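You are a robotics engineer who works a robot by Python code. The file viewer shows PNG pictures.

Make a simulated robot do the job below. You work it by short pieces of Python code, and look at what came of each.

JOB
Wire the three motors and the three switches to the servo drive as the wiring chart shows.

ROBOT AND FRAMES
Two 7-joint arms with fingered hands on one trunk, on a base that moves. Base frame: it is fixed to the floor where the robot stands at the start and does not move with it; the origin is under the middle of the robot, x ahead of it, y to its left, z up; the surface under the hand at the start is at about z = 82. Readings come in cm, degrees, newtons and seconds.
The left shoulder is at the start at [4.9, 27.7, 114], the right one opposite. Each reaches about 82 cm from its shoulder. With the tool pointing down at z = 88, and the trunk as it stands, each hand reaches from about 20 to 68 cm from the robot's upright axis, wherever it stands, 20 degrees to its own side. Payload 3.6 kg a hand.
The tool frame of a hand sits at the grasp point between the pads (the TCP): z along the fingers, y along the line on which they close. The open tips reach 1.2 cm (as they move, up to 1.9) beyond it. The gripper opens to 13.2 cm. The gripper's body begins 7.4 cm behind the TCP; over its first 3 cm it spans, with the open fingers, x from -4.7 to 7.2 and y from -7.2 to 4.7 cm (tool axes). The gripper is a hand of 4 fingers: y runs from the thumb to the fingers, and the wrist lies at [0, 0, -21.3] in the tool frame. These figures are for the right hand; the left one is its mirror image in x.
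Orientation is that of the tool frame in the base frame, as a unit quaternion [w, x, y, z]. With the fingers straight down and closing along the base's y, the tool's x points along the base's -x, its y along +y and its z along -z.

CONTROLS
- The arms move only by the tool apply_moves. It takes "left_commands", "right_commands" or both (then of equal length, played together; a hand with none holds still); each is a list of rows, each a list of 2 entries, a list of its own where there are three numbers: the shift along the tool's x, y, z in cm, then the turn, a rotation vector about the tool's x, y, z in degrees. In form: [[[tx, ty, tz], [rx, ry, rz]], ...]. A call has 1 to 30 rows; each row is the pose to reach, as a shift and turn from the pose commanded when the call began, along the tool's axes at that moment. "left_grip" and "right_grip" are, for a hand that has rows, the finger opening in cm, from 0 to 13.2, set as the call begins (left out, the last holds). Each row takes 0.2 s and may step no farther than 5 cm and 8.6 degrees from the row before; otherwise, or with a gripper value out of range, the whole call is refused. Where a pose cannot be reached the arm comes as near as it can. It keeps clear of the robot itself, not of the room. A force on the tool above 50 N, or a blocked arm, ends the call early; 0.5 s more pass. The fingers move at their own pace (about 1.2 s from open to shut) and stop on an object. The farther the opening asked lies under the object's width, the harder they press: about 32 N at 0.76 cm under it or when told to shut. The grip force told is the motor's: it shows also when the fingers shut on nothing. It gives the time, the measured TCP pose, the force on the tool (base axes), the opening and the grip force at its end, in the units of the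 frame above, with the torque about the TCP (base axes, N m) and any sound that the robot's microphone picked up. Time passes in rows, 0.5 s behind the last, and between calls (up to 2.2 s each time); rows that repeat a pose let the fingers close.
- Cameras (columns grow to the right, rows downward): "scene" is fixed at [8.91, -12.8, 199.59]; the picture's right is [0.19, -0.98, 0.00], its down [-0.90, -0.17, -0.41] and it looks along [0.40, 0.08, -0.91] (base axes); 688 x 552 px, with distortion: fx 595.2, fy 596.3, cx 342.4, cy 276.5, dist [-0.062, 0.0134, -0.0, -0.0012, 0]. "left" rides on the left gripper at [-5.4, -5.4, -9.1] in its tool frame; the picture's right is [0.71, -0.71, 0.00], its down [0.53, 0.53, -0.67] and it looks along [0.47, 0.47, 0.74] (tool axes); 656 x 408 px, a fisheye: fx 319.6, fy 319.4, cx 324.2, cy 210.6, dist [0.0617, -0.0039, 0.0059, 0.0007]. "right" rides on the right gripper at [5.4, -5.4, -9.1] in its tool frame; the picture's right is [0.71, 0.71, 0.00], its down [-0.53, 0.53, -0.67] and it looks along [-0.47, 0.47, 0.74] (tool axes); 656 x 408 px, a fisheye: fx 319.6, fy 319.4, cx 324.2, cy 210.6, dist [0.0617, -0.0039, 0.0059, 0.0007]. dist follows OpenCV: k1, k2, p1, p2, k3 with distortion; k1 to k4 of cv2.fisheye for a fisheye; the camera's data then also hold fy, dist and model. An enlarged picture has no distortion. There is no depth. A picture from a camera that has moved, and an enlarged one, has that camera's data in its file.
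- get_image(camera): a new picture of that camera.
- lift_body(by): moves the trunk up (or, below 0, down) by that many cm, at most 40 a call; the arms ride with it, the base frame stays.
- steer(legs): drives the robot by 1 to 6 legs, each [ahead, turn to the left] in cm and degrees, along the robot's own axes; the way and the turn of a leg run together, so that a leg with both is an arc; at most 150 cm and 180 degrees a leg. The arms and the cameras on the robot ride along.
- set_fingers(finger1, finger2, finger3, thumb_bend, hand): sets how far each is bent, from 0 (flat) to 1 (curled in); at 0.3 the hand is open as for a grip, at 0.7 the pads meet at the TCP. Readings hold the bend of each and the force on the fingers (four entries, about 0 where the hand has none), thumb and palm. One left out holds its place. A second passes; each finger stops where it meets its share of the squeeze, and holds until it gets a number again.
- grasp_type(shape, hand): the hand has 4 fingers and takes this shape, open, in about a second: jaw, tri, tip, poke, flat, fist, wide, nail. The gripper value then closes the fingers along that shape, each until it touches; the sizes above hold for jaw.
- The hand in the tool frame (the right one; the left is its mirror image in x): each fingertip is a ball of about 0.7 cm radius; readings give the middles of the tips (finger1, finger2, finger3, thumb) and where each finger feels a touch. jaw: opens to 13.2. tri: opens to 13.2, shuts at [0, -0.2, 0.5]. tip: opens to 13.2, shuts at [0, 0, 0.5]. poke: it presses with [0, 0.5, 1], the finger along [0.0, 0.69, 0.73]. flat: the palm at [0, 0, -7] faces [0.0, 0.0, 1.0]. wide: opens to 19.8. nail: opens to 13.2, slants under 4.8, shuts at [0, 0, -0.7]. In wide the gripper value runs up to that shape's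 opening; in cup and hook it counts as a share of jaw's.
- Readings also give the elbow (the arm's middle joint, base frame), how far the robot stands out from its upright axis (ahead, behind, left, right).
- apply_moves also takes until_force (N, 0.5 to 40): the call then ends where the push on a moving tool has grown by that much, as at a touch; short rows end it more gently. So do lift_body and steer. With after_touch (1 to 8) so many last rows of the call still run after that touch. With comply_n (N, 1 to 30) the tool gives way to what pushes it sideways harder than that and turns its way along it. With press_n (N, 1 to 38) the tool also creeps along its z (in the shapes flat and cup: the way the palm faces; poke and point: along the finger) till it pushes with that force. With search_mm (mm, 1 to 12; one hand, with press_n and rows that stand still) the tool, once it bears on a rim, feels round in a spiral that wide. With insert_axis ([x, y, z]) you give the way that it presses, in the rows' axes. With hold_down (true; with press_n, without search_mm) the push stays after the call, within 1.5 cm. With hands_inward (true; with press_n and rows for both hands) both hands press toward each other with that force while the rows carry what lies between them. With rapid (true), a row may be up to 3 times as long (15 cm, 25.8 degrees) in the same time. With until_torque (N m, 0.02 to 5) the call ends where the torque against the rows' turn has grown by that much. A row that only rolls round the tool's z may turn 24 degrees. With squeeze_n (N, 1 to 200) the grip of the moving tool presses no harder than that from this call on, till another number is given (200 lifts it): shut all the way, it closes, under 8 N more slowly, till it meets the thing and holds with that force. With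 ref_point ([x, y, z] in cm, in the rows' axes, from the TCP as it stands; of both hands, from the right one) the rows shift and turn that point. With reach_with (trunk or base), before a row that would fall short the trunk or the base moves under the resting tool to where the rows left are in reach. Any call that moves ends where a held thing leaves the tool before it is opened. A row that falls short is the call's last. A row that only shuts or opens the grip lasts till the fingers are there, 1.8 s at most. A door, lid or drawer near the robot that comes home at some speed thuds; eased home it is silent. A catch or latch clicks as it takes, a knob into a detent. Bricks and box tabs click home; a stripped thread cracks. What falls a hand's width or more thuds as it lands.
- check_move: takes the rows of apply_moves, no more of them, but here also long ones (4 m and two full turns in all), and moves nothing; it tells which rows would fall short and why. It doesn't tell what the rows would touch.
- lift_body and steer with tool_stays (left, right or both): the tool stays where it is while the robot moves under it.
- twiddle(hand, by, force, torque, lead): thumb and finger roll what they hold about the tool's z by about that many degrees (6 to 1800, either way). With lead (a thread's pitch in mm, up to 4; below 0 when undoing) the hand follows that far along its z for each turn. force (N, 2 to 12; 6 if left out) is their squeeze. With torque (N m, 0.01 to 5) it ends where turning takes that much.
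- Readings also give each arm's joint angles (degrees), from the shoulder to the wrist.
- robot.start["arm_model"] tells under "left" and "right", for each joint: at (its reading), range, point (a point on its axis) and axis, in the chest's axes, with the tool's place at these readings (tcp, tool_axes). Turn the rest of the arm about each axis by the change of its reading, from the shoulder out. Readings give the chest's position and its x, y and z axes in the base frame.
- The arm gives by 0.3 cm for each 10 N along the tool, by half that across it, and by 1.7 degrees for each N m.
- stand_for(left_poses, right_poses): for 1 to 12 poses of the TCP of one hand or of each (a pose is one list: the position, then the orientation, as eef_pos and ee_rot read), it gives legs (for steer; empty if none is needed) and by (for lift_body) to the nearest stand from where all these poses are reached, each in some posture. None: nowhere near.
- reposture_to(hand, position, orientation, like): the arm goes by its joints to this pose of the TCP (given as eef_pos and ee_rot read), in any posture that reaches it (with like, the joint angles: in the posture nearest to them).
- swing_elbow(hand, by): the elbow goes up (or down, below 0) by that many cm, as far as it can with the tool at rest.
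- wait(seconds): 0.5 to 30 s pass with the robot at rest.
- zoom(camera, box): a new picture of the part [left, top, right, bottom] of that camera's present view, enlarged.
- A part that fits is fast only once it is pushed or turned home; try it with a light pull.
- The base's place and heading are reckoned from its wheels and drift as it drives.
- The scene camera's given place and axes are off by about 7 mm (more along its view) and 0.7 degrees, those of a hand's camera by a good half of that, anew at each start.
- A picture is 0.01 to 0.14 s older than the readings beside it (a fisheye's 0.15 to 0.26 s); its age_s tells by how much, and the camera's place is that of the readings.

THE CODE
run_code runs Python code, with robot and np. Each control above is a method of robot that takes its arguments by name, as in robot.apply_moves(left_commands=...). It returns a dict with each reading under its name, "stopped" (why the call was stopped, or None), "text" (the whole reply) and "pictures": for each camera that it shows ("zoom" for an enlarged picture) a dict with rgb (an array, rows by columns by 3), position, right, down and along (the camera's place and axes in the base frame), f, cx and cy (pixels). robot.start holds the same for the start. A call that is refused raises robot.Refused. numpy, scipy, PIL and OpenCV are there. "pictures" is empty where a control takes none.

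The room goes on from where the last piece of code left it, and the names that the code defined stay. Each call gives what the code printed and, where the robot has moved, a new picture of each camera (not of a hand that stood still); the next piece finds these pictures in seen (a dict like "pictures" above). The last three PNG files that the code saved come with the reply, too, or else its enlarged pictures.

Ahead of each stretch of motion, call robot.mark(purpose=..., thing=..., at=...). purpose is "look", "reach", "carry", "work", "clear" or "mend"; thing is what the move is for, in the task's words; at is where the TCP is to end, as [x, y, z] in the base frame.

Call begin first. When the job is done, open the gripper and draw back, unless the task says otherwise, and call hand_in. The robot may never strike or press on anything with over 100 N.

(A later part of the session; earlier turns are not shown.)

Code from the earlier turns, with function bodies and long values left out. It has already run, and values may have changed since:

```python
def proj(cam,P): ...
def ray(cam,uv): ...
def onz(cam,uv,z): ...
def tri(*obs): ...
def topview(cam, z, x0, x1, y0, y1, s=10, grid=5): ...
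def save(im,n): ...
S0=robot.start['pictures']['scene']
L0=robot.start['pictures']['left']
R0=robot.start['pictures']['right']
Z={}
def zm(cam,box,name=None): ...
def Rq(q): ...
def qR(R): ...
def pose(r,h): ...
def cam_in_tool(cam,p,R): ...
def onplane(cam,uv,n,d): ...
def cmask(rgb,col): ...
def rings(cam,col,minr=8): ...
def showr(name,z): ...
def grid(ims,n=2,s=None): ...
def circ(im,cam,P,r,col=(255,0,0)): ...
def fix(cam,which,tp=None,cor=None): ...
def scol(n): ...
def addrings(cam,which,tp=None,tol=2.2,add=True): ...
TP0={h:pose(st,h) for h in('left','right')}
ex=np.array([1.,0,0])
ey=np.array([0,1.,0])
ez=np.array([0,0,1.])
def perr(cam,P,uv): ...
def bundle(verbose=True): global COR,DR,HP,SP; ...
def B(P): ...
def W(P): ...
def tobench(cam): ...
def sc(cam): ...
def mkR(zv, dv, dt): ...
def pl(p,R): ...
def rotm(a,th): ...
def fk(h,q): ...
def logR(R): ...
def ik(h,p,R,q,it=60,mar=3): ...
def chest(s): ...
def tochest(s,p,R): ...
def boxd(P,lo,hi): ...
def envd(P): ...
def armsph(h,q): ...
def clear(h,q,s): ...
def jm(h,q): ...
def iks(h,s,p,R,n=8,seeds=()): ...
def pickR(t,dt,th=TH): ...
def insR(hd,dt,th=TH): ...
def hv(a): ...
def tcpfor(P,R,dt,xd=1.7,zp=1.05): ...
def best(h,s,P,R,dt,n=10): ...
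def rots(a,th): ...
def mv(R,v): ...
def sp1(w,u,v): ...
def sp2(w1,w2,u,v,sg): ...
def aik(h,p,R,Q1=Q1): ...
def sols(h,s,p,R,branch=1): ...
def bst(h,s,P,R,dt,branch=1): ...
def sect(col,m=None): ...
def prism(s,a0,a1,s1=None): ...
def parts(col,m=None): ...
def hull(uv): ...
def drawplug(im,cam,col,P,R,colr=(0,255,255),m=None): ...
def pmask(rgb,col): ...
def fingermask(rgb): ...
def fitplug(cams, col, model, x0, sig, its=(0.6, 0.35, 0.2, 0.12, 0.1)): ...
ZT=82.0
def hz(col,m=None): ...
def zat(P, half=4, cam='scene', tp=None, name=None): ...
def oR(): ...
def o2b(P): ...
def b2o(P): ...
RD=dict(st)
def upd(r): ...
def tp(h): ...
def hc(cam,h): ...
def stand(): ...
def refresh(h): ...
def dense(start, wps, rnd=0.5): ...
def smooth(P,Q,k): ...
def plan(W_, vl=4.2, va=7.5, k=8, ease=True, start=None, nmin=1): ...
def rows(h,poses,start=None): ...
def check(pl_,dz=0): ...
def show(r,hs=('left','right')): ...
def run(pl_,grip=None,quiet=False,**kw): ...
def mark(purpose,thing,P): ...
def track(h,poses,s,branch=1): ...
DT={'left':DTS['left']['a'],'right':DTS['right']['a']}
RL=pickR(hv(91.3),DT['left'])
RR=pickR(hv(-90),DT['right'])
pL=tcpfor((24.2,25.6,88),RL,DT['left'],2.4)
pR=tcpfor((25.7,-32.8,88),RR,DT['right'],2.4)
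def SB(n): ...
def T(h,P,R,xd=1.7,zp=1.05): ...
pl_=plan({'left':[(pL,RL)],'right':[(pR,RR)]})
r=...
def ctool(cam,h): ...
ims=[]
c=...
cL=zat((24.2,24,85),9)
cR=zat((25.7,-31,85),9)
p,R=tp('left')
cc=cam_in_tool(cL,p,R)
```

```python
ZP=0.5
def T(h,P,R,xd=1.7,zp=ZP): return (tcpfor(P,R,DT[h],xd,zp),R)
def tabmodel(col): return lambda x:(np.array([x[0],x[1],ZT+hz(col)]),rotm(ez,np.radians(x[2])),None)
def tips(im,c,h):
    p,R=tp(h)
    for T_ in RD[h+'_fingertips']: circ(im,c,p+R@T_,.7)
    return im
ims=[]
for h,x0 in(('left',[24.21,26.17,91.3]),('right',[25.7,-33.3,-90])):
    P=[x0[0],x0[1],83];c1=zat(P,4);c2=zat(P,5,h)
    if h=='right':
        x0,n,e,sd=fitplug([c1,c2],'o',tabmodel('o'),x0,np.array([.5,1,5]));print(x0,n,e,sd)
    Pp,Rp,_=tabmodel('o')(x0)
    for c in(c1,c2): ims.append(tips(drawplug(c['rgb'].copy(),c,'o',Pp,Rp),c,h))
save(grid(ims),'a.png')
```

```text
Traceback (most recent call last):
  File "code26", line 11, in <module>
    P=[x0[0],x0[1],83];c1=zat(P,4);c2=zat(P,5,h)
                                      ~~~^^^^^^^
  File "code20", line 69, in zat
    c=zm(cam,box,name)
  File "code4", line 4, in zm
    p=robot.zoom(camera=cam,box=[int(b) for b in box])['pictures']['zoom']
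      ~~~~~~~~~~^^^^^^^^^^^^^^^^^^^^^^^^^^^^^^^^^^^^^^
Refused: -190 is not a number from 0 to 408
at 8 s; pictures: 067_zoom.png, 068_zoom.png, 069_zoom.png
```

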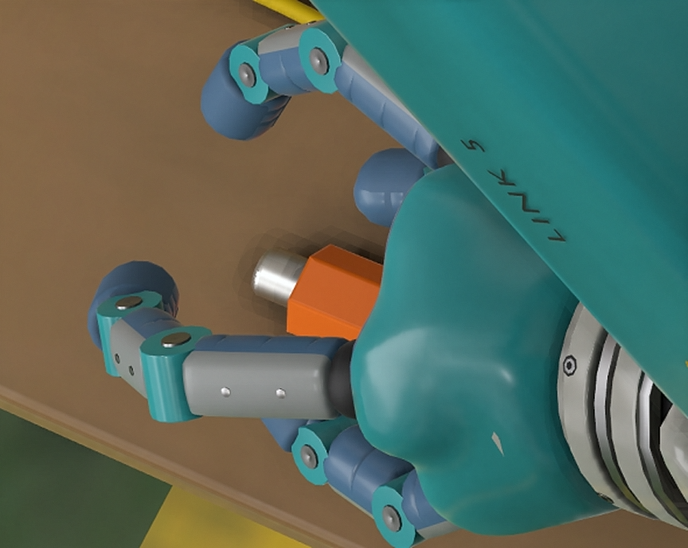

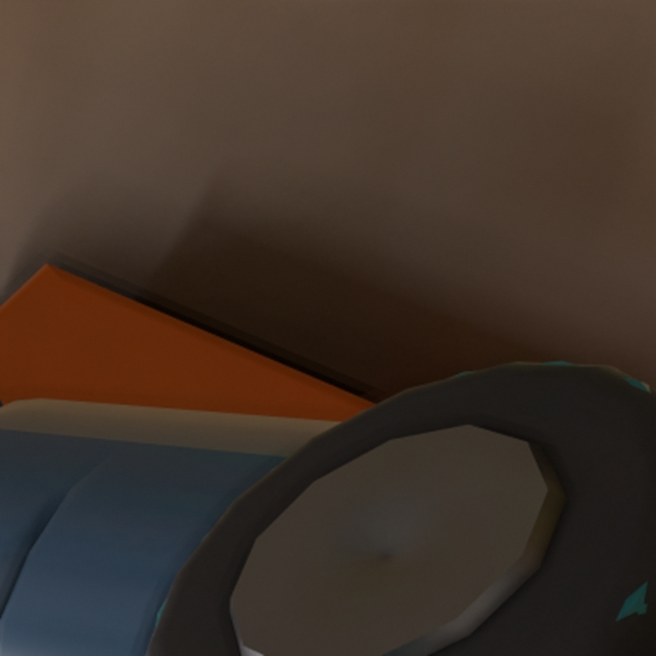

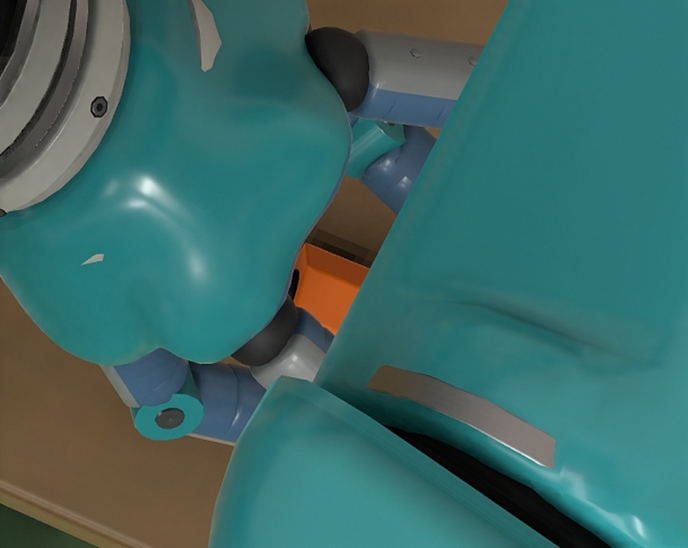

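```python
CT={h:cam_in_tool(fix(c,h,TP0[h]),*TP0[h]) for h,c in(('left',L0),('right',R0))}
def handcam(h,t=None):
    p,R=t or tp(h);c=dict(CT[h]);c['position']=p+R@c['position']
    for k in('right','down','along'): c[k]=R@c[k]
    return c
def zat(P,half=4,cam='scene',name=None):
    base=sc(S0) if cam=='scene' else handcam(cam);P=np.asarray(P,float)
    uv=proj(base,P)[0];r=base['f']*half/np.linalg.norm(P-base['position'])
    r=max(r,40 if cam=='scene' else 30);H_,W_=base['rgb'].shape[:2];ry=r*(.8 if cam=='scene' else 1)
    r=min(r,W_/2);ry=min(ry,H_/2);uv=np.clip(uv,[r,ry],[W_-r,H_-ry])
    c=zm(cam,[uv[0]-r,uv[1]-ry,uv[0]+r,uv[1]+ry],name)
    return sc(c) if cam=='scene' else hc(c,cam)
ims=[]
for h,x0 in(('left',[24.21,26.17,91.3]),('right',[25.7,-33.3,-90])):
    P=[x0[0],x0[1],83];c1=zat(P,4);c2=zat(P,4,h)
    if h=='right':
        x0,n,e,sd=fitplug([c1,c2],'o',tabmodel('o'),x0,np.array([.5,1,5]));print(x0,n,e,sd)
    Pp,Rp,_=tabmodel('o')(x0)
    for c in(c1,c2): ims.append(tips(drawplug(c['rgb'].copy(),c,'o',Pp,Rp),c,h))
save(grid(ims),'a.png')
```

```text
[ 25.7  -33.3  -89.16] 14 0.004770342672785619 [0.02 1.   0.7 ]
at 8 s; pictures: a.png
```

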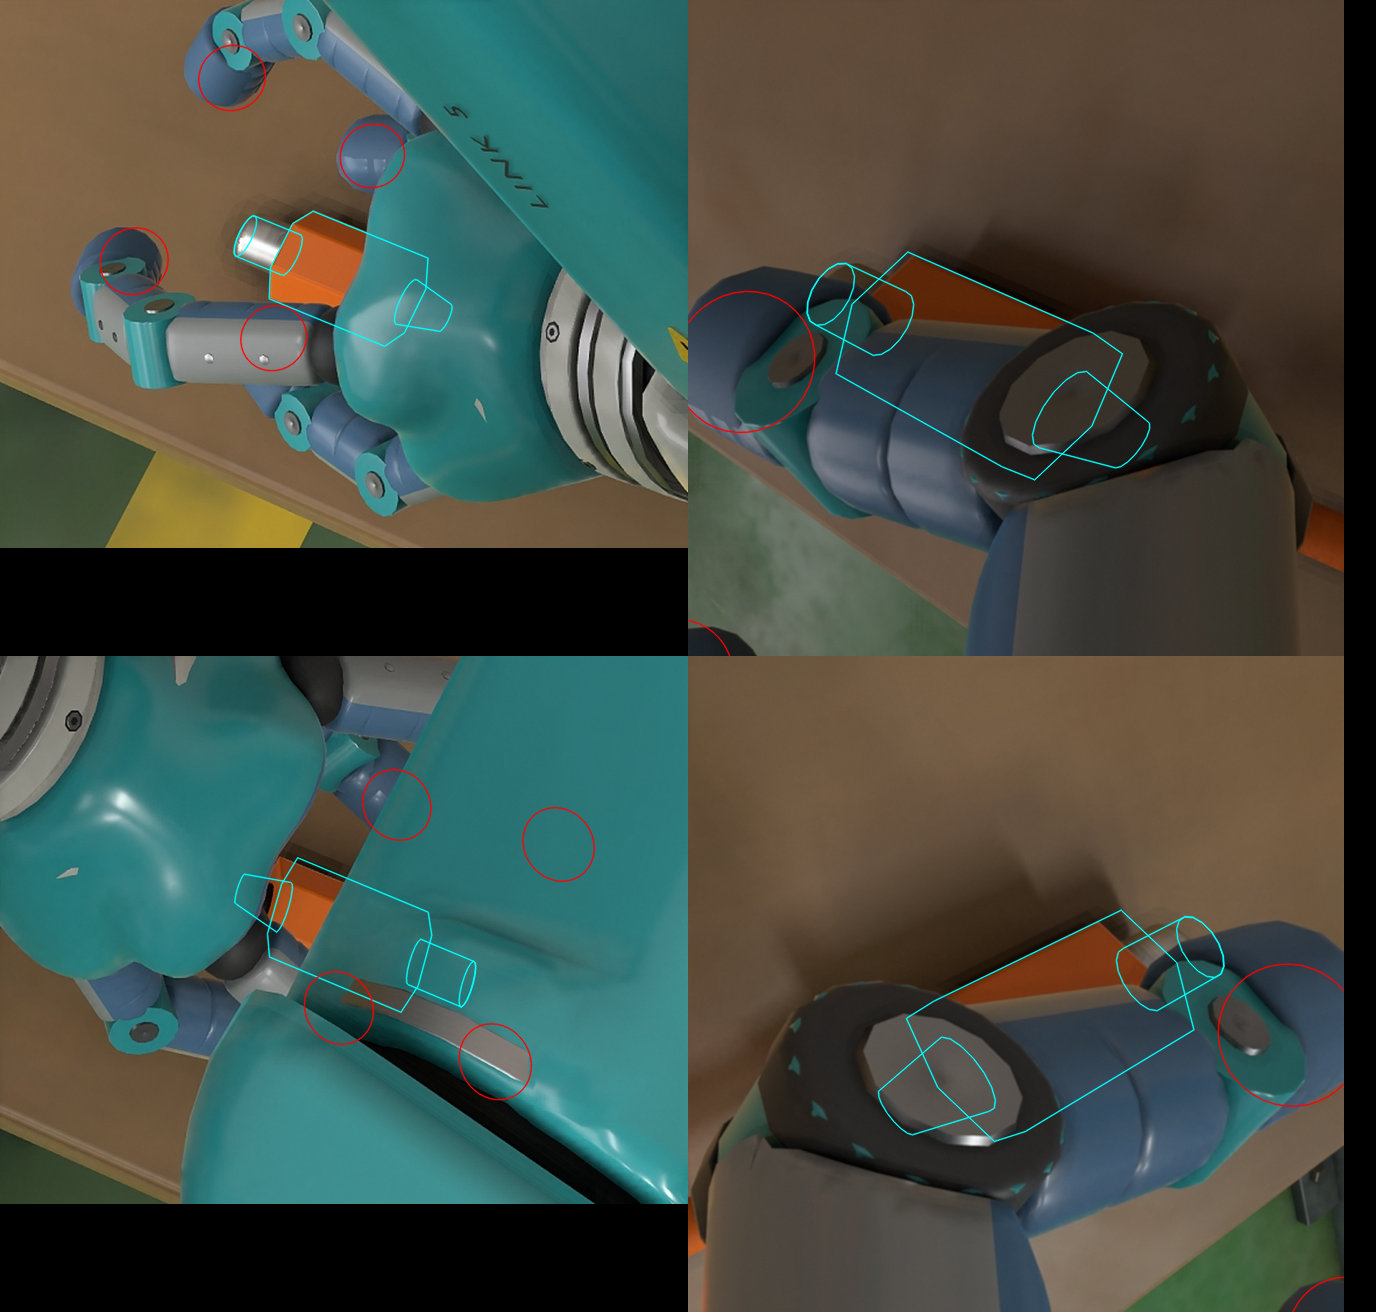

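```python
TH=np.radians(55)
def gpose(h,x,opening,zc=ZT+.7,back=.75,xc=1.7,th=None):
    th=th or TH;t=hv(x[2]);R=pickR(t,DT[h],th);xo=(opening/2+.66)*.7071
    return T(h,np.r_[x[:2],zc]-t*(back+(xo-xc)*np.cos(th)),R,xo)
XL=[24.21,26.17,91.3];XR=[25.7,-32.9,-89.5]
gl=gpose('left',XL,4.6);gr=gpose('right',XR,4.6)
up=lambda g,d:(g[0]+[0,0,d],g[1])
mark('reach','plugs of the front orange lead',gl[0])
pl_=plan({'left':[up(gl,3),up(gl,-.2)],'right':[up(gr,3),up(gr,-.2)]},vl=.6,k=4)
r=run(pl_,grip={'left':4.6,'right':4.6},until_force=3)
def tipsb(h):
    p,R=tp(h);return p+np.array(RD[h+'_fingertips'])@R.T
for h in DT: print(tipsb(h))
print(r['text'][:300])
ims=[]
for h,x0 in(('left',XL),('right',XR)):
    P=[x0[0],x0[1],83];c1=zat(P,4);c2=zat(P,4,h);Pp,Rp,_=tabmodel('o')(x0)
    for c in(c1,c2): ims.append(tips(drawplug(c['rgb'].copy(),c,'o',Pp,Rp),c,h))
save(grid(ims),'a.png')
```

```text
STOPPED stopped in row 13 (right hand): the force on the tool changed by as much as was asked; the commanded pose now lies on the row's line, as far along as the tool got
left_touch [None, None, None, [0.4, -3.19, 1.29]]
right_touch [None, None, [-4.63, -0.46, -0.43], [-0.36, -3.0, 1.23]]
left joints allow a turn about the tool's z of [230.0, -110.0]
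right joints allow a turn about the tool's z of [100.0, -250.0]
stopped in row 13 (right hand) the force on the tool changed by as much as was asked; the commanded pose now lies on the row's line, as far along as the tool got
left t 11.1 tcp [24.26 25.65 84.8 ] F [-0.26  0.25  0.2 ] w 4.61 grip 0.1 [0.0, 0.1, 0.1, 0.0, 0.4, 0.0] q [84, 5, -124, 98, -96, 97, 60]
right t 11.1 tcp [ 25.78 -32.81  84.68] F [0.99 0.62 3.3 ] w 4.61 grip 0.0 [0.1, 0.0, 1.7, 0.0, 1.8, 0.1] q [69, 38, -125, 122, -108, 98, 78]
  err left [ 0.05 -0.34  0.3 ] [ 0.26 -0.44 -0.02]
  err right [ 0.08 -0.1   0.18] [-0.46  0.12  0.05]
[[26.18 27.24 86.23]
 [22.15 27.2  86.16]
 [22.25 24.82 82.84]
 [26.35 24.85 82.82]]
[[ 27.86 -34.32  86.12]
 [ 23.74 -34.47  86.12]
 [ 23.87 -32.07  82.8 ]
 [ 27.72 -32.05  82.84]]
t: 11.1
left_eef_pos: [29.1, 19.99, 84.8]
left_ee_rot: [0.22, -0.262, 0.846, 0.408]
left_contact_force: [-0.2, 0.3, 0.2]
left_torque: [0.0, -0.01, -0.04]
left_width: 4.61
left_finger_force: 0.1
left_shape: jaw
left_bend: [0.56, 0.56, 0.57, 0.56]
left_finger forces: [0.0, 0.1, 0.1, 0.0, 0.4, 0.0]
lef
at 11 s; pictures: scene, right, left, a.png
```

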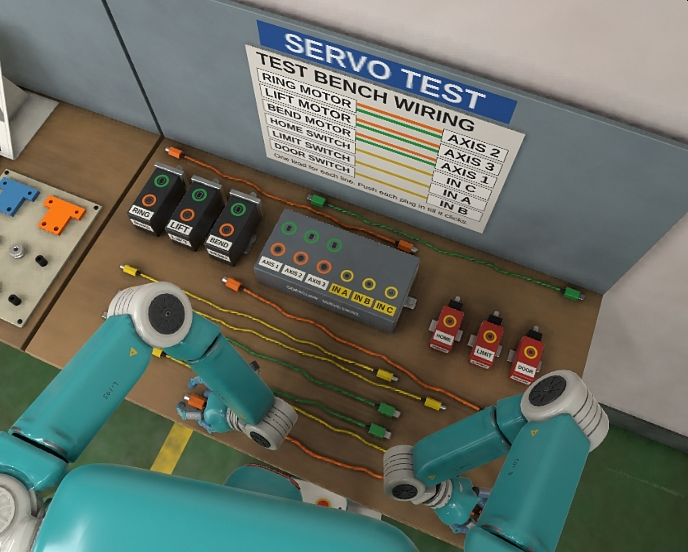

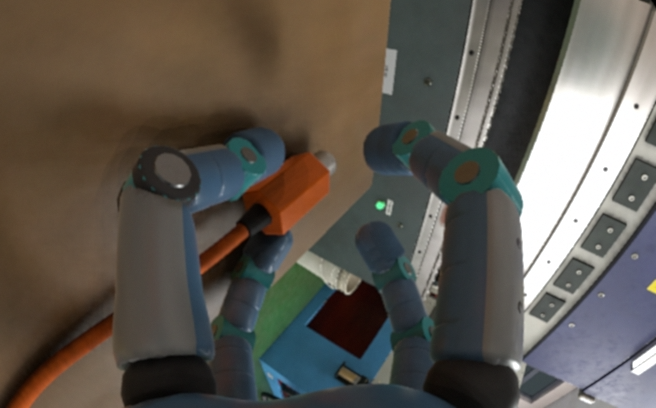

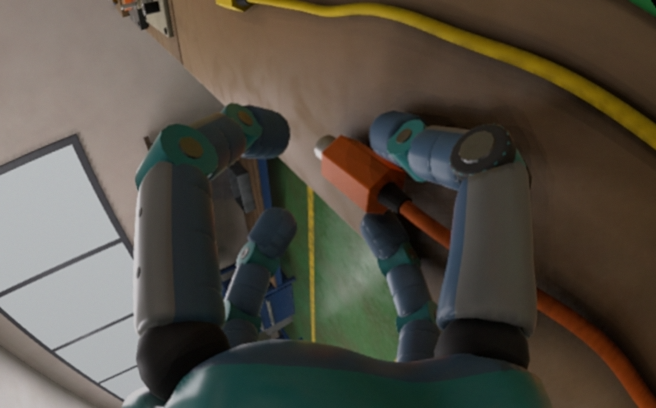

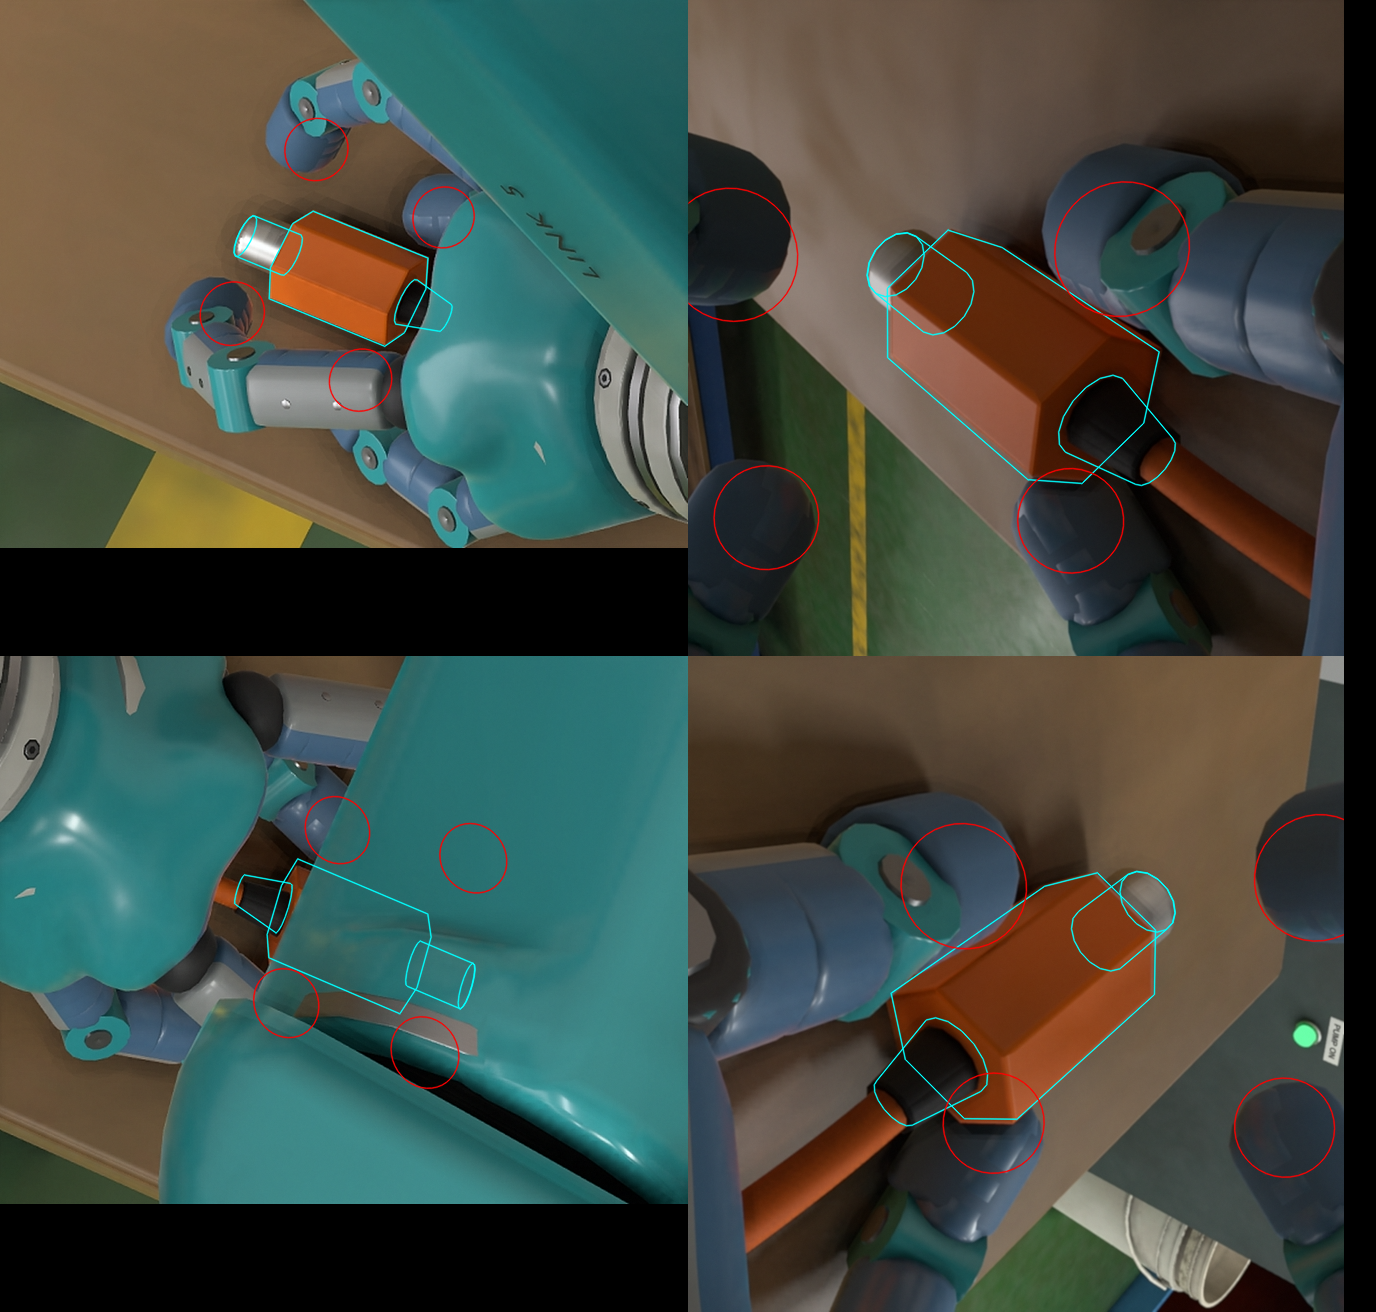

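```python
def sh(h,d): p,R=tp(h);return (p+np.array(d,float),R)
r=run({'left':[sh('left',[-.03,.4,0])]},quiet=True)
mark('reach','plugs of the front orange lead',tp('left')[0])
pl_={h:[sh(h,[0,0,-z]) for z in(.1,.2,.28,.28,.28)] for h in DT}
r=run(pl_,grip={'left':0,'right':0},squeeze_n=7)
for h in DT: print(RD[h+'_fingertips'],RD[h+'_bend'],tipsb(h))
ims=[]
for h,x0 in(('left',XL),('right',XR)):
    P=[x0[0],x0[1],83];c1=zat(P,4);c2=zat(P,4,h);Pp,Rp,_=tabmodel('o')(x0)
    for c in(c1,c2): ims.append(tips(drawplug(c['rgb'].copy(),c,'o',Pp,Rp),c,h))
save(grid(ims),'a.png')
```

```text
left_mean force [-0.05, 0.41, 1.06]
left_touch [None, None, [4.2, -0.35, -0.32], None]
right_mean force [0.02, -0.25, 2.54]
right_touch [None, None, [-4.12, -0.39, -0.25], [-0.29, -2.05, 0.83]]
left joints allow a turn about the tool's z of [230.0, -110.0]
right joints allow a turn about the tool's z of [100.0, -250.0]
left t 13.3 tcp [24.35 26.38 84.54] F [-0.53  0.09  0.5 ] w 2.65 grip 0.0 [0.0, 0.0, 1.4, 0.0, 0.3, 0.0] q [84, 6, -124, 98, -96, 97, 60]
right t 13.3 tcp [ 25.76 -32.77  84.4 ] F [-0.23 -0.36  1.9 ] w 2.66 grip 0.1 [0.0, 0.0, 2.2, 0.1, 1.3, 0.0] q [68, 38, -125, 121, -108, 98, 78]
  err left [0.12 0.08 0.  ] [0. 0. 0.]
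  err right [-0.01  0.04 -0.05] [0. 0. 0.]
[[-1.38, 0.05, 0.59], [-0.03, 1.31, 0.63], [2.45, 0.08, 0.55], [0.01, -2.27, 0.62]] [0.66, 0.66, 0.59, 0.6] [[25.26 27.46 85.04]
 [23.42 27.42 84.95]
 [22.59 25.84 82.84]
 [25.97 26.01 82.87]]
[[1.32, 0.03, 0.49], [0.01, 1.28, 0.53], [-2.31, 0.04, 0.41], [-0.04, -2.37, 0.52]] [0.66, 0.66, 0.6, 0.6] [[ 26.68 -33.7   84.91]
 [ 24.87 -33.73  84.85]
 [ 24.09 -32.21  82.85]
 [ 27.4  -32.21  82.7 ]]
at 13 s; pictures: scene, right, left, a.png
```

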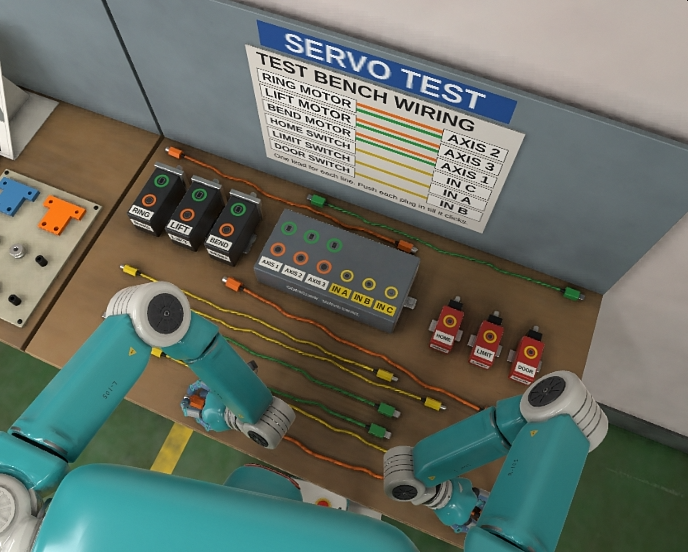

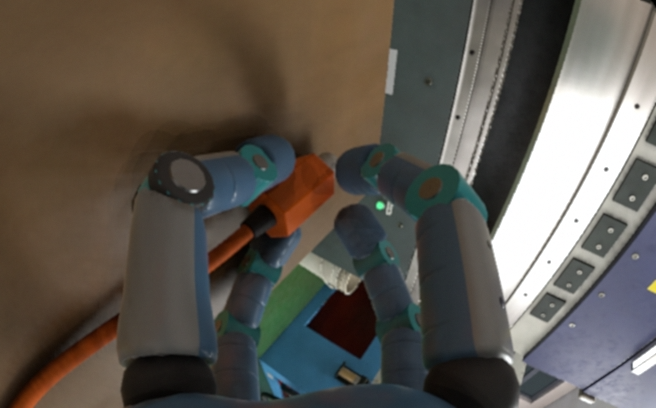

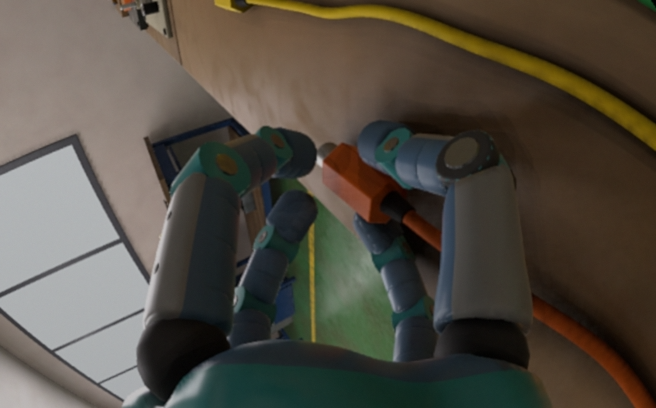

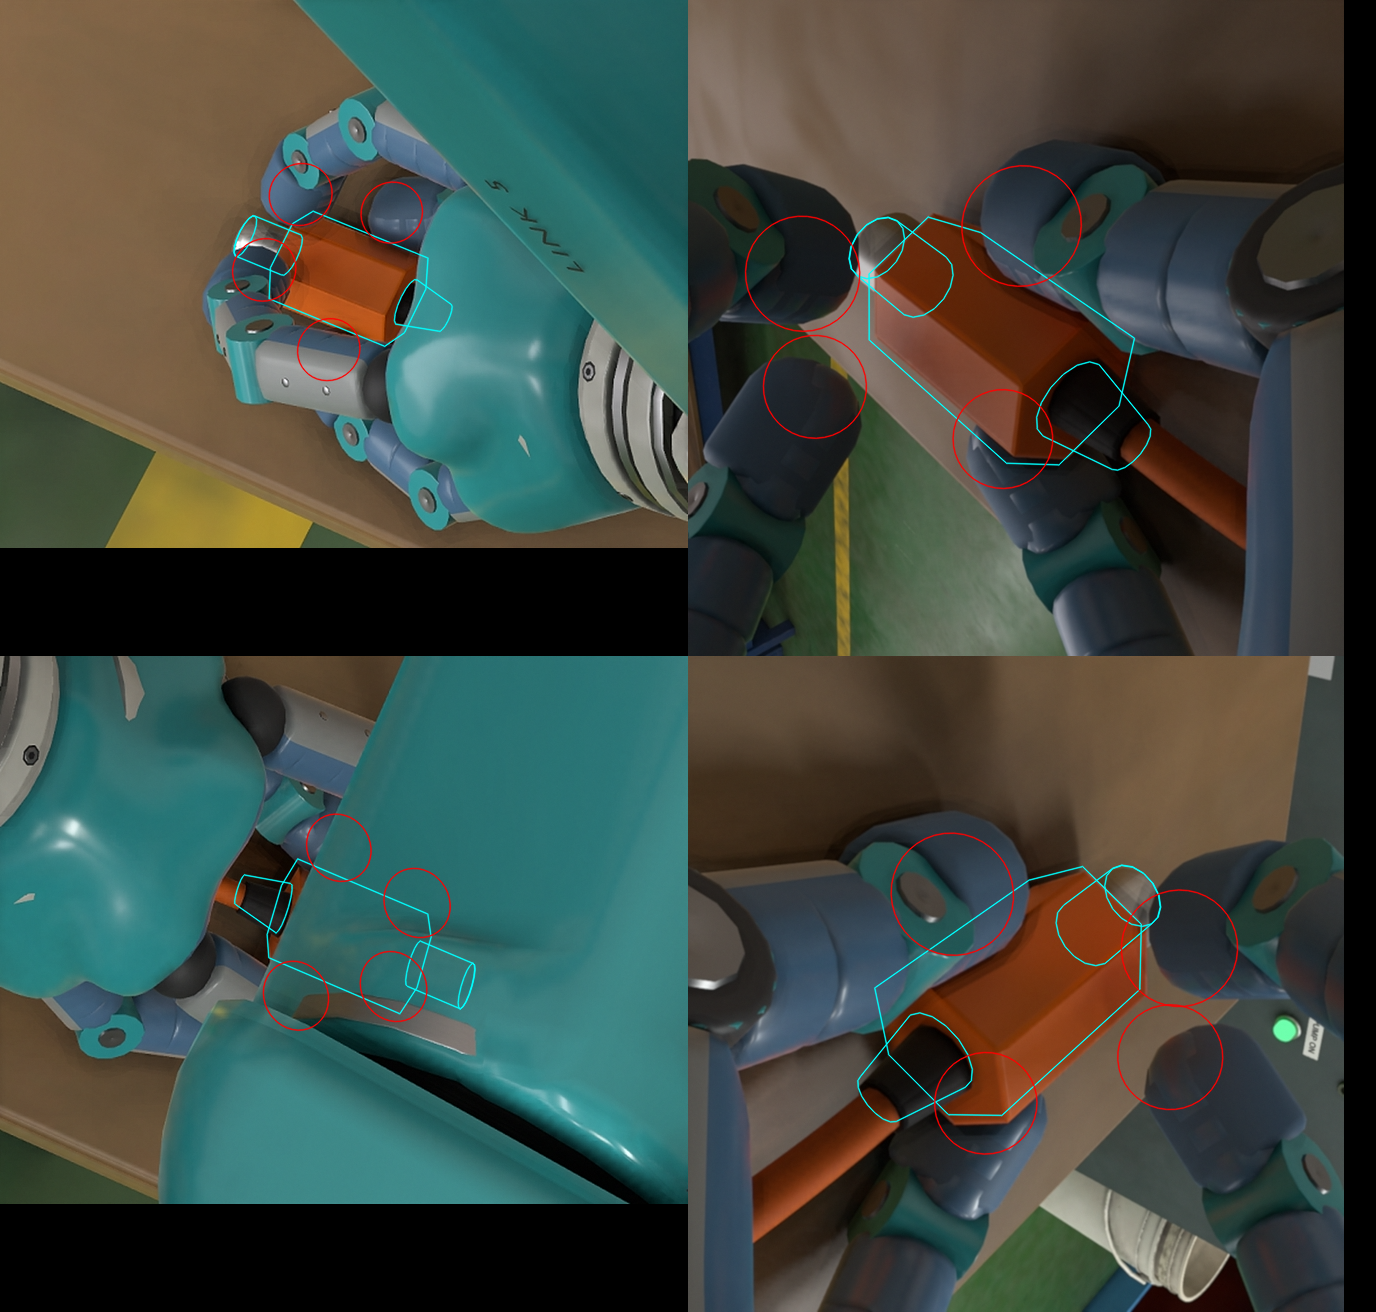

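```python
mark('reach','plugs of the front orange lead',tp('left')[0]+[0,-.6,0])
pl_={'left':[sh('left',d) for d in([0,0,.1],[-.05,-.3,.15],[-.08,-.6,.15],[-.08,-.6,.15])],'right':[sh('right',[0,0,0])]*4}
r=run(pl_,grip={'left':4.1,'right':0},squeeze_n=200)
for h in DT: print(RD[h+'_fingertips'],RD[h+'_bend'],tipsb(h))
ims=[]
for h,x0 in(('left',XL),('right',XR)):
    P=[x0[0],x0[1],83];c2=zat(P,4,h);Pp,Rp,_=tabmodel('o')(x0)
    ims.append(tips(drawplug(c2['rgb'].copy(),c2,'o',Pp,Rp),c2,h))
save(grid(ims),'a.png')
```

```text
left_touch [None, None, [3.32, -0.39, 0.91], None]
right_touch [None, None, [-1.88, -0.27, 0.68], [-0.36, -1.57, 0.52]]
left joints allow a turn about the tool's z of [230.0, -110.0]
right joints allow a turn about the tool's z of [100.0, -250.0]
left t 14.5 tcp [24.15 25.67 84.63] F [0.5  0.52 0.8 ] w 4.05 grip 0.1 [0.0, 0.0, 0.8, 0.1, 0.0, 0.0] q [84, 5, -124, 98, -96, 97, 60]
right t 14.5 tcp [ 25.53 -32.93  84.62] F [ 0.52 -1.93  5.6 ] w 2.16 grip 32.1 [0.0, 0.1, 33.1, 0.1, 30.1, 0.0] q [69, 38, -125, 121, -108, 99, 78]
  err left [-0.13 -0.11 -0.06] [0. 0. 0.]
  err right [-0.23 -0.16  0.22] [-0.36  0.13 -0.19]
[[-2.71, 0.0, 0.62], [0.01, 2.66, 0.47], [2.74, -0.04, 0.53], [0.09, -2.81, 0.46]] [0.58, 0.58, 0.57, 0.58] [[26.02 27.32 85.87]
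 [22.22 27.08 85.89]
 [22.27 24.94 82.7 ]
 [26.1  24.92 82.7 ]]
[[0.42, -0.06, 0.31], [-0.02, 0.5, 0.4], [-1.93, 0.04, 0.36], [0.02, -1.6, 0.24]] [0.72, 0.71, 0.63, 0.62] [[ 25.87 -33.33  84.65]
 [ 25.17 -33.45  84.68]
 [ 24.13 -32.49  83.32]
 [ 26.67 -32.49  83.56]]
at 15 s; pictures: scene, right, left, a.png
```

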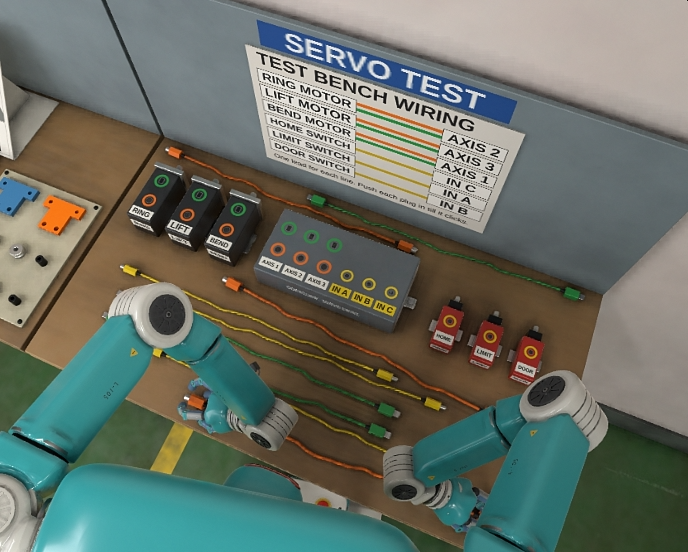

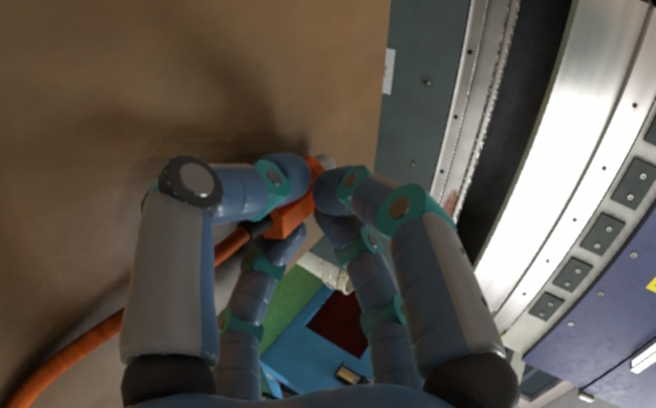

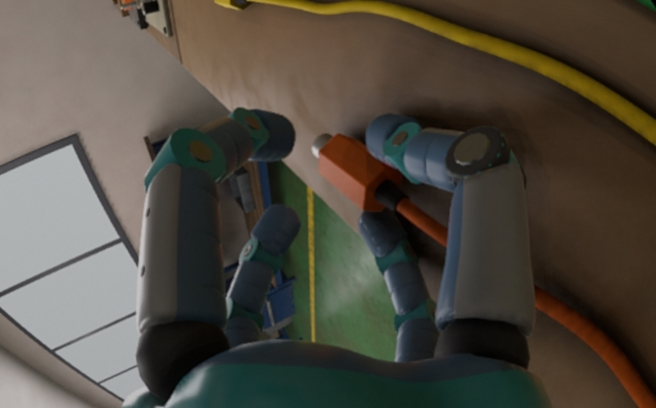

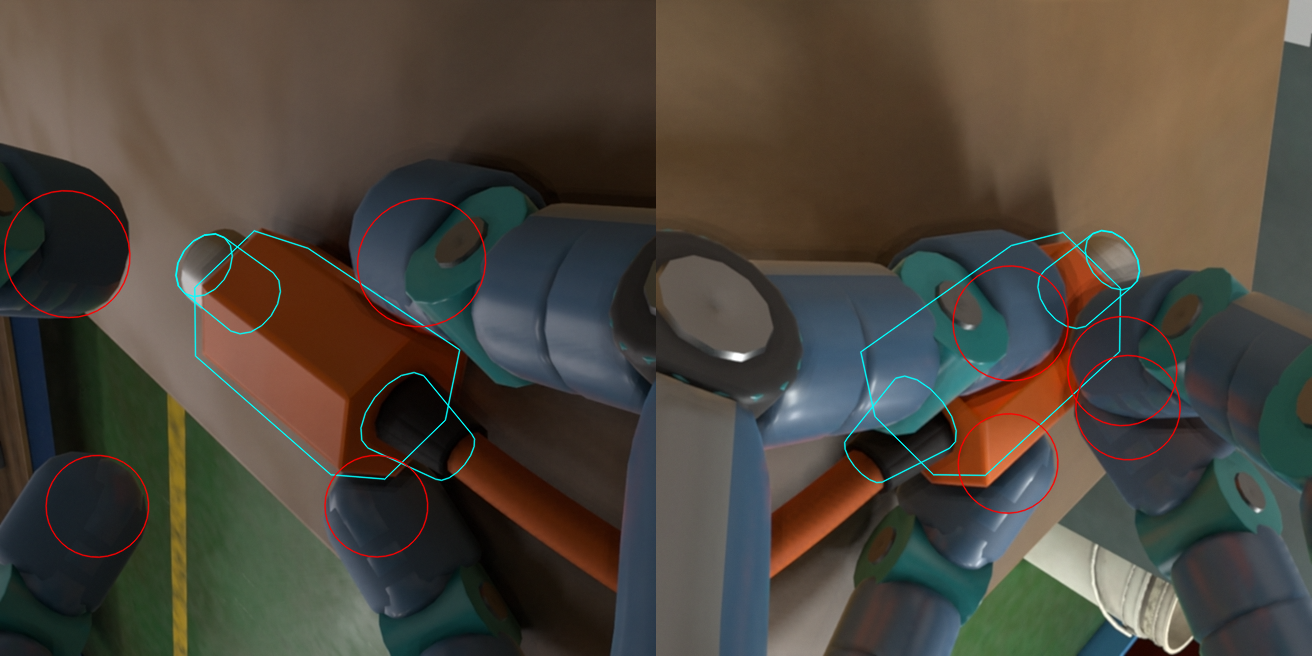

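```python
pl_={'left':[sh('left',[.03,.05,-z]) for z in(.35,.5,.5,.5)]}
r=run(pl_,grip={'left':0},squeeze_n=200)
for h in DT: print(RD[h+'_fingertips'],RD[h+'_bend'],tipsb(h),RD.get(h+'_touch'))
ims=[]
for h,x0 in(('left',XL),):
    P=[x0[0],x0[1],83];c1=zat(P,4);c2=zat(P,3,h);Pp,Rp,_=tabmodel('o')(x0)
    for c in(c1,c2): ims.append(tips(drawplug(c['rgb'].copy(),c,'o',Pp,Rp),c,h))
save(grid(ims),'a.png')
```

```text
left_mean force [-1.22, -0.38, 9.72]
left_touch [None, None, [4.06, -0.43, -0.34], [0.34, -2.13, 0.88]]
right_mean force [0.45, -0.54, 5.58]
right_touch [None, None, [-1.84, -0.28, 0.69], [-0.29, -1.7, 0.58]]
left joints allow a turn about the tool's z of [230.0, -110.0]
left t 15.8 tcp [24.26 25.67 84.42] F [-1.54 -0.43  9.1 ] w 2.43 grip 0.2 [0.0, 0.0, 9.5, 0.1, 3.7, 0.0] q [83, 5, -124, 98, -96, 97, 60]
  err left [ 0.08 -0.06  0.29] [-0.27  0.49 -0.07]
[[-1.01, 0.03, 0.47], [-0.02, 1.42, 0.47], [2.17, 0.04, 0.42], [0.07, -2.2, 0.61]] [0.67, 0.65, 0.61, 0.61] [[24.93 26.49 84.75]
 [23.25 26.61 84.99]
 [22.71 25.11 82.95]
 [25.77 25.28 82.75]] [None, None, [4.06, -0.43, -0.34], [0.34, -2.13, 0.88]]
[[0.42, -0.06, 0.31], [-0.02, 0.5, 0.4], [-1.93, 0.04, 0.36], [0.02, -1.6, 0.24]] [0.72, 0.71, 0.63, 0.62] [[ 25.86 -33.33  84.66]
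 [ 25.16 -33.46  84.68]
 [ 24.12 -32.49  83.31]
 [ 26.66 -32.49  83.56]] [None, None, [-1.84, -0.28, 0.69], [-0.29, -1.7, 0.58]]
at 16 s; pictures: scene, left, a.png
```

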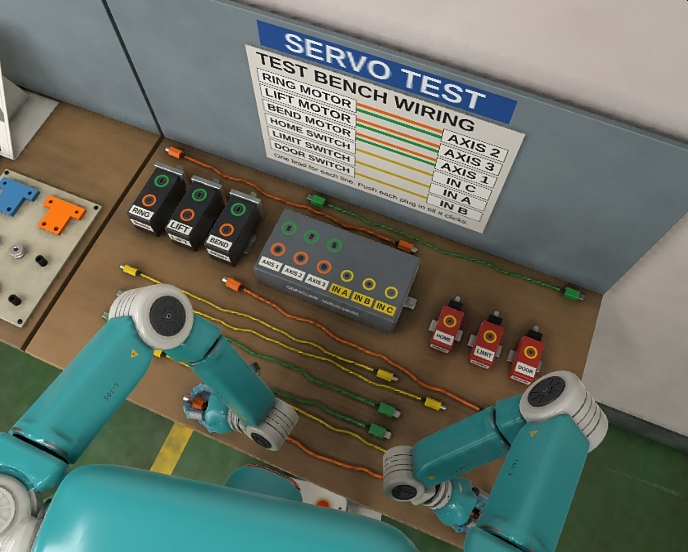

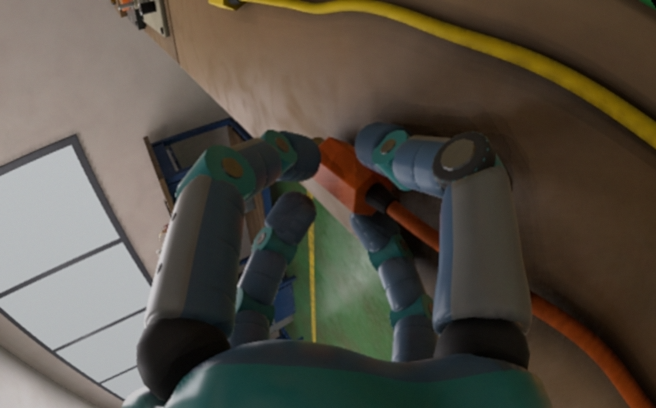

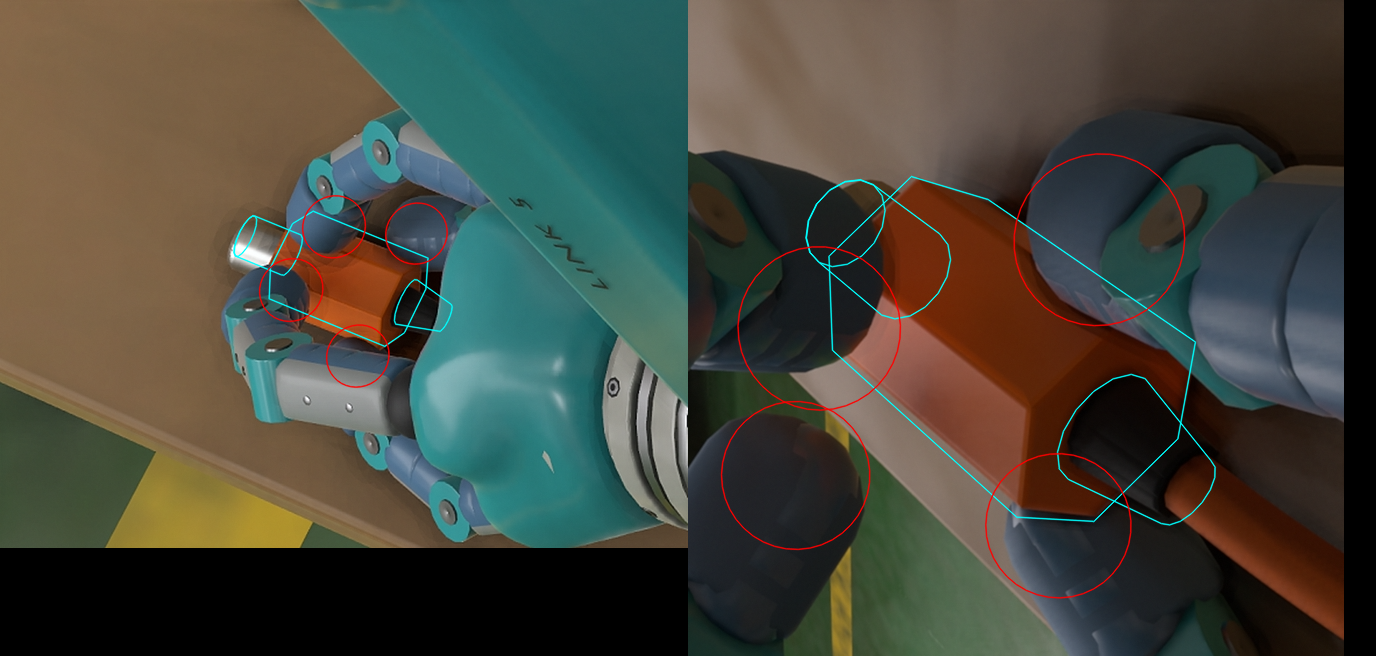

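```python
r=upd(robot.apply_moves(left_commands=[[[0,0,0],[0,0,0]]],left_grip=0));show(r,['left'])
for h in DT: print(RD[h+'_fingertips'],RD[h+'_bend'],tipsb(h),RD.get(h+'_touch'))
ims=[]
for h,x0 in(('left',XL),):
    P=[x0[0],x0[1],83];c1=zat(P,4);c2=zat(P,3,h);Pp,Rp,_=tabmodel('o')(x0)
    for c in(c1,c2): ims.append(tips(drawplug(c['rgb'].copy(),c,'o',Pp,Rp),c,h))
save(grid(ims),'a.png')
```

```text
left_mean force [-1.89, -0.52, 9.27]
left_touch [None, None, [3.95, -0.37, -0.29], [0.23, -1.84, 0.36]]
right_mean force [0.52, -0.71, 5.57]
right_touch [None, None, [-1.79, -0.28, 0.75], [-0.34, -1.61, 0.61]]
left joints allow a turn about the tool's z of [230.0, -110.0]
left t 16.5 tcp [24.26 25.67 84.43] F [-2.19 -1.7   8.7 ] w 1.99 grip 28.3 [0.0, 0.1, 9.4, 0.0, 2.6, 0.0] q [83, 5, -124, 98, -96, 97, 60]
[[-0.68, -0.01, 0.6], [0.01, 0.82, 0.73], [2.17, 0.04, 0.42], [-0.04, -2.17, 0.46]] [0.69, 0.69, 0.61, 0.61] [[24.73 26.44 84.48]
 [23.65 26.58 84.48]
 [22.71 25.12 82.95]
 [25.84 25.21 82.94]] [None, None, [3.95, -0.37, -0.29], [0.23, -1.84, 0.36]]
[[0.42, -0.06, 0.31], [-0.02, 0.5, 0.4], [-1.93, 0.04, 0.36], [0.02, -1.6, 0.24]] [0.72, 0.71, 0.63, 0.62] [[ 25.86 -33.33  84.66]
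 [ 25.16 -33.46  84.68]
 [ 24.12 -32.49  83.31]
 [ 26.66 -32.49  83.56]] [None, None, [-1.79, -0.28, 0.75], [-0.34, -1.61, 0.61]]
at 16 s; pictures: scene, left, a.png
```

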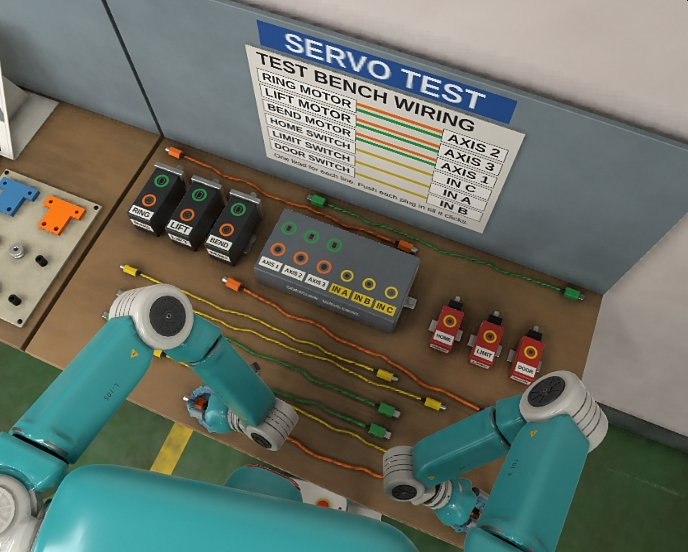

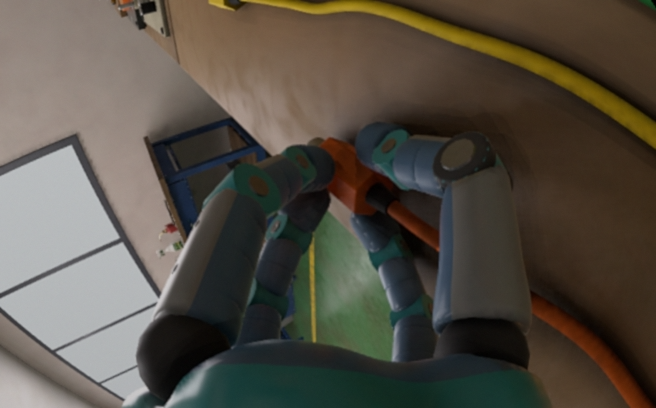

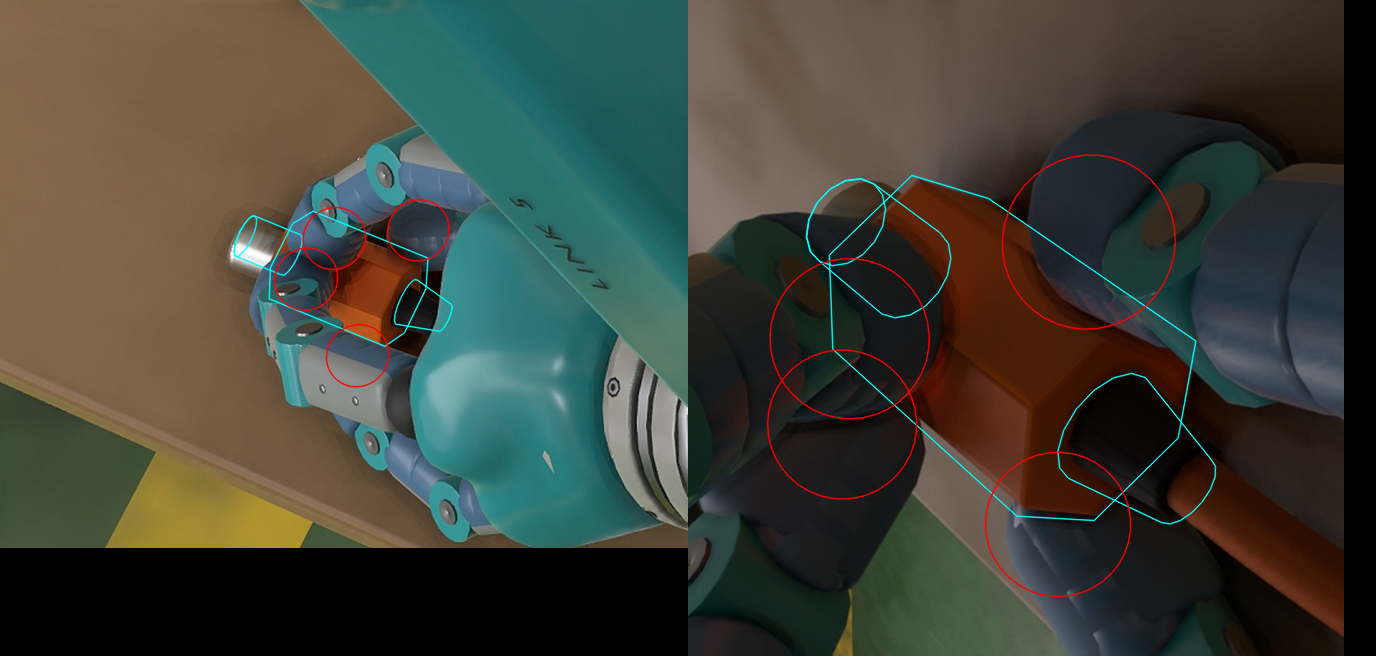

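```python
r=upd(robot.wait(seconds=1));show(r,['left','right'])
for h in DT: print(RD[h+'_fingertips'],RD[h+'_bend'],tipsb(h),RD.get(h+'_touch'))
ims=[]
for h,x0 in(('left',XL),):
    P=[x0[0],x0[1],83];c1=zat(P,4);c2=zat(P,3,h);Pp,Rp,_=tabmodel('o')(x0)
    for c in(c1,c2): ims.append(tips(drawplug(c['rgb'].copy(),c,'o',Pp,Rp),c,h))
save(grid(ims),'a.png')
```

```text
left_mean force [-1.14, 0.32, 13.42]
left_touch [None, None, [1.86, -0.22, 0.61], [0.28, -1.51, 0.58]]
right_mean force [0.36, -0.67, 5.17]
right_touch [None, None, [-1.85, -0.37, 0.64], [-0.31, -1.51, 0.62]]
left t 17.5 tcp [24.33 25.82 84.57] F [-0.77  0.24 13.9 ] w 1.88 grip 32.0 [0.0, 0.0, 35.4, 0.1, 30.9, 0.0] q [84, 4, -124, 97, -96, 98, 60]
right t 17.5 tcp [ 25.52 -32.93  84.62] F [-0.5  -1.03  5.2 ] w 2.16 grip 31.6 [0.0, 0.0, 33.5, 0.0, 30.7, 0.0] q [69, 38, -125, 121, -108, 99, 78]
[[-0.37, 0.03, 0.44], [-0.1, 0.52, 0.37], [1.99, -0.01, 0.37], [0.04, -1.53, 0.34]] [0.71, 0.71, 0.63, 0.62] [[24.56 26.35 84.56]
 [24.02 26.37 84.72]
 [22.94 25.31 83.18]
 [25.39 25.5  83.47]] [None, None, [1.86, -0.22, 0.61], [0.28, -1.51, 0.58]]
[[0.42, -0.06, 0.31], [-0.02, 0.5, 0.4], [-1.93, 0.04, 0.36], [0.02, -1.6, 0.24]] [0.72, 0.71, 0.63, 0.62] [[ 25.86 -33.33  84.66]
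 [ 25.16 -33.46  84.68]
 [ 24.12 -32.49  83.31]
 [ 26.66 -32.49  83.56]] [None, None, [-1.85, -0.37, 0.64], [-0.31, -1.51, 0.62]]
at 17 s; pictures: scene, a.png
```

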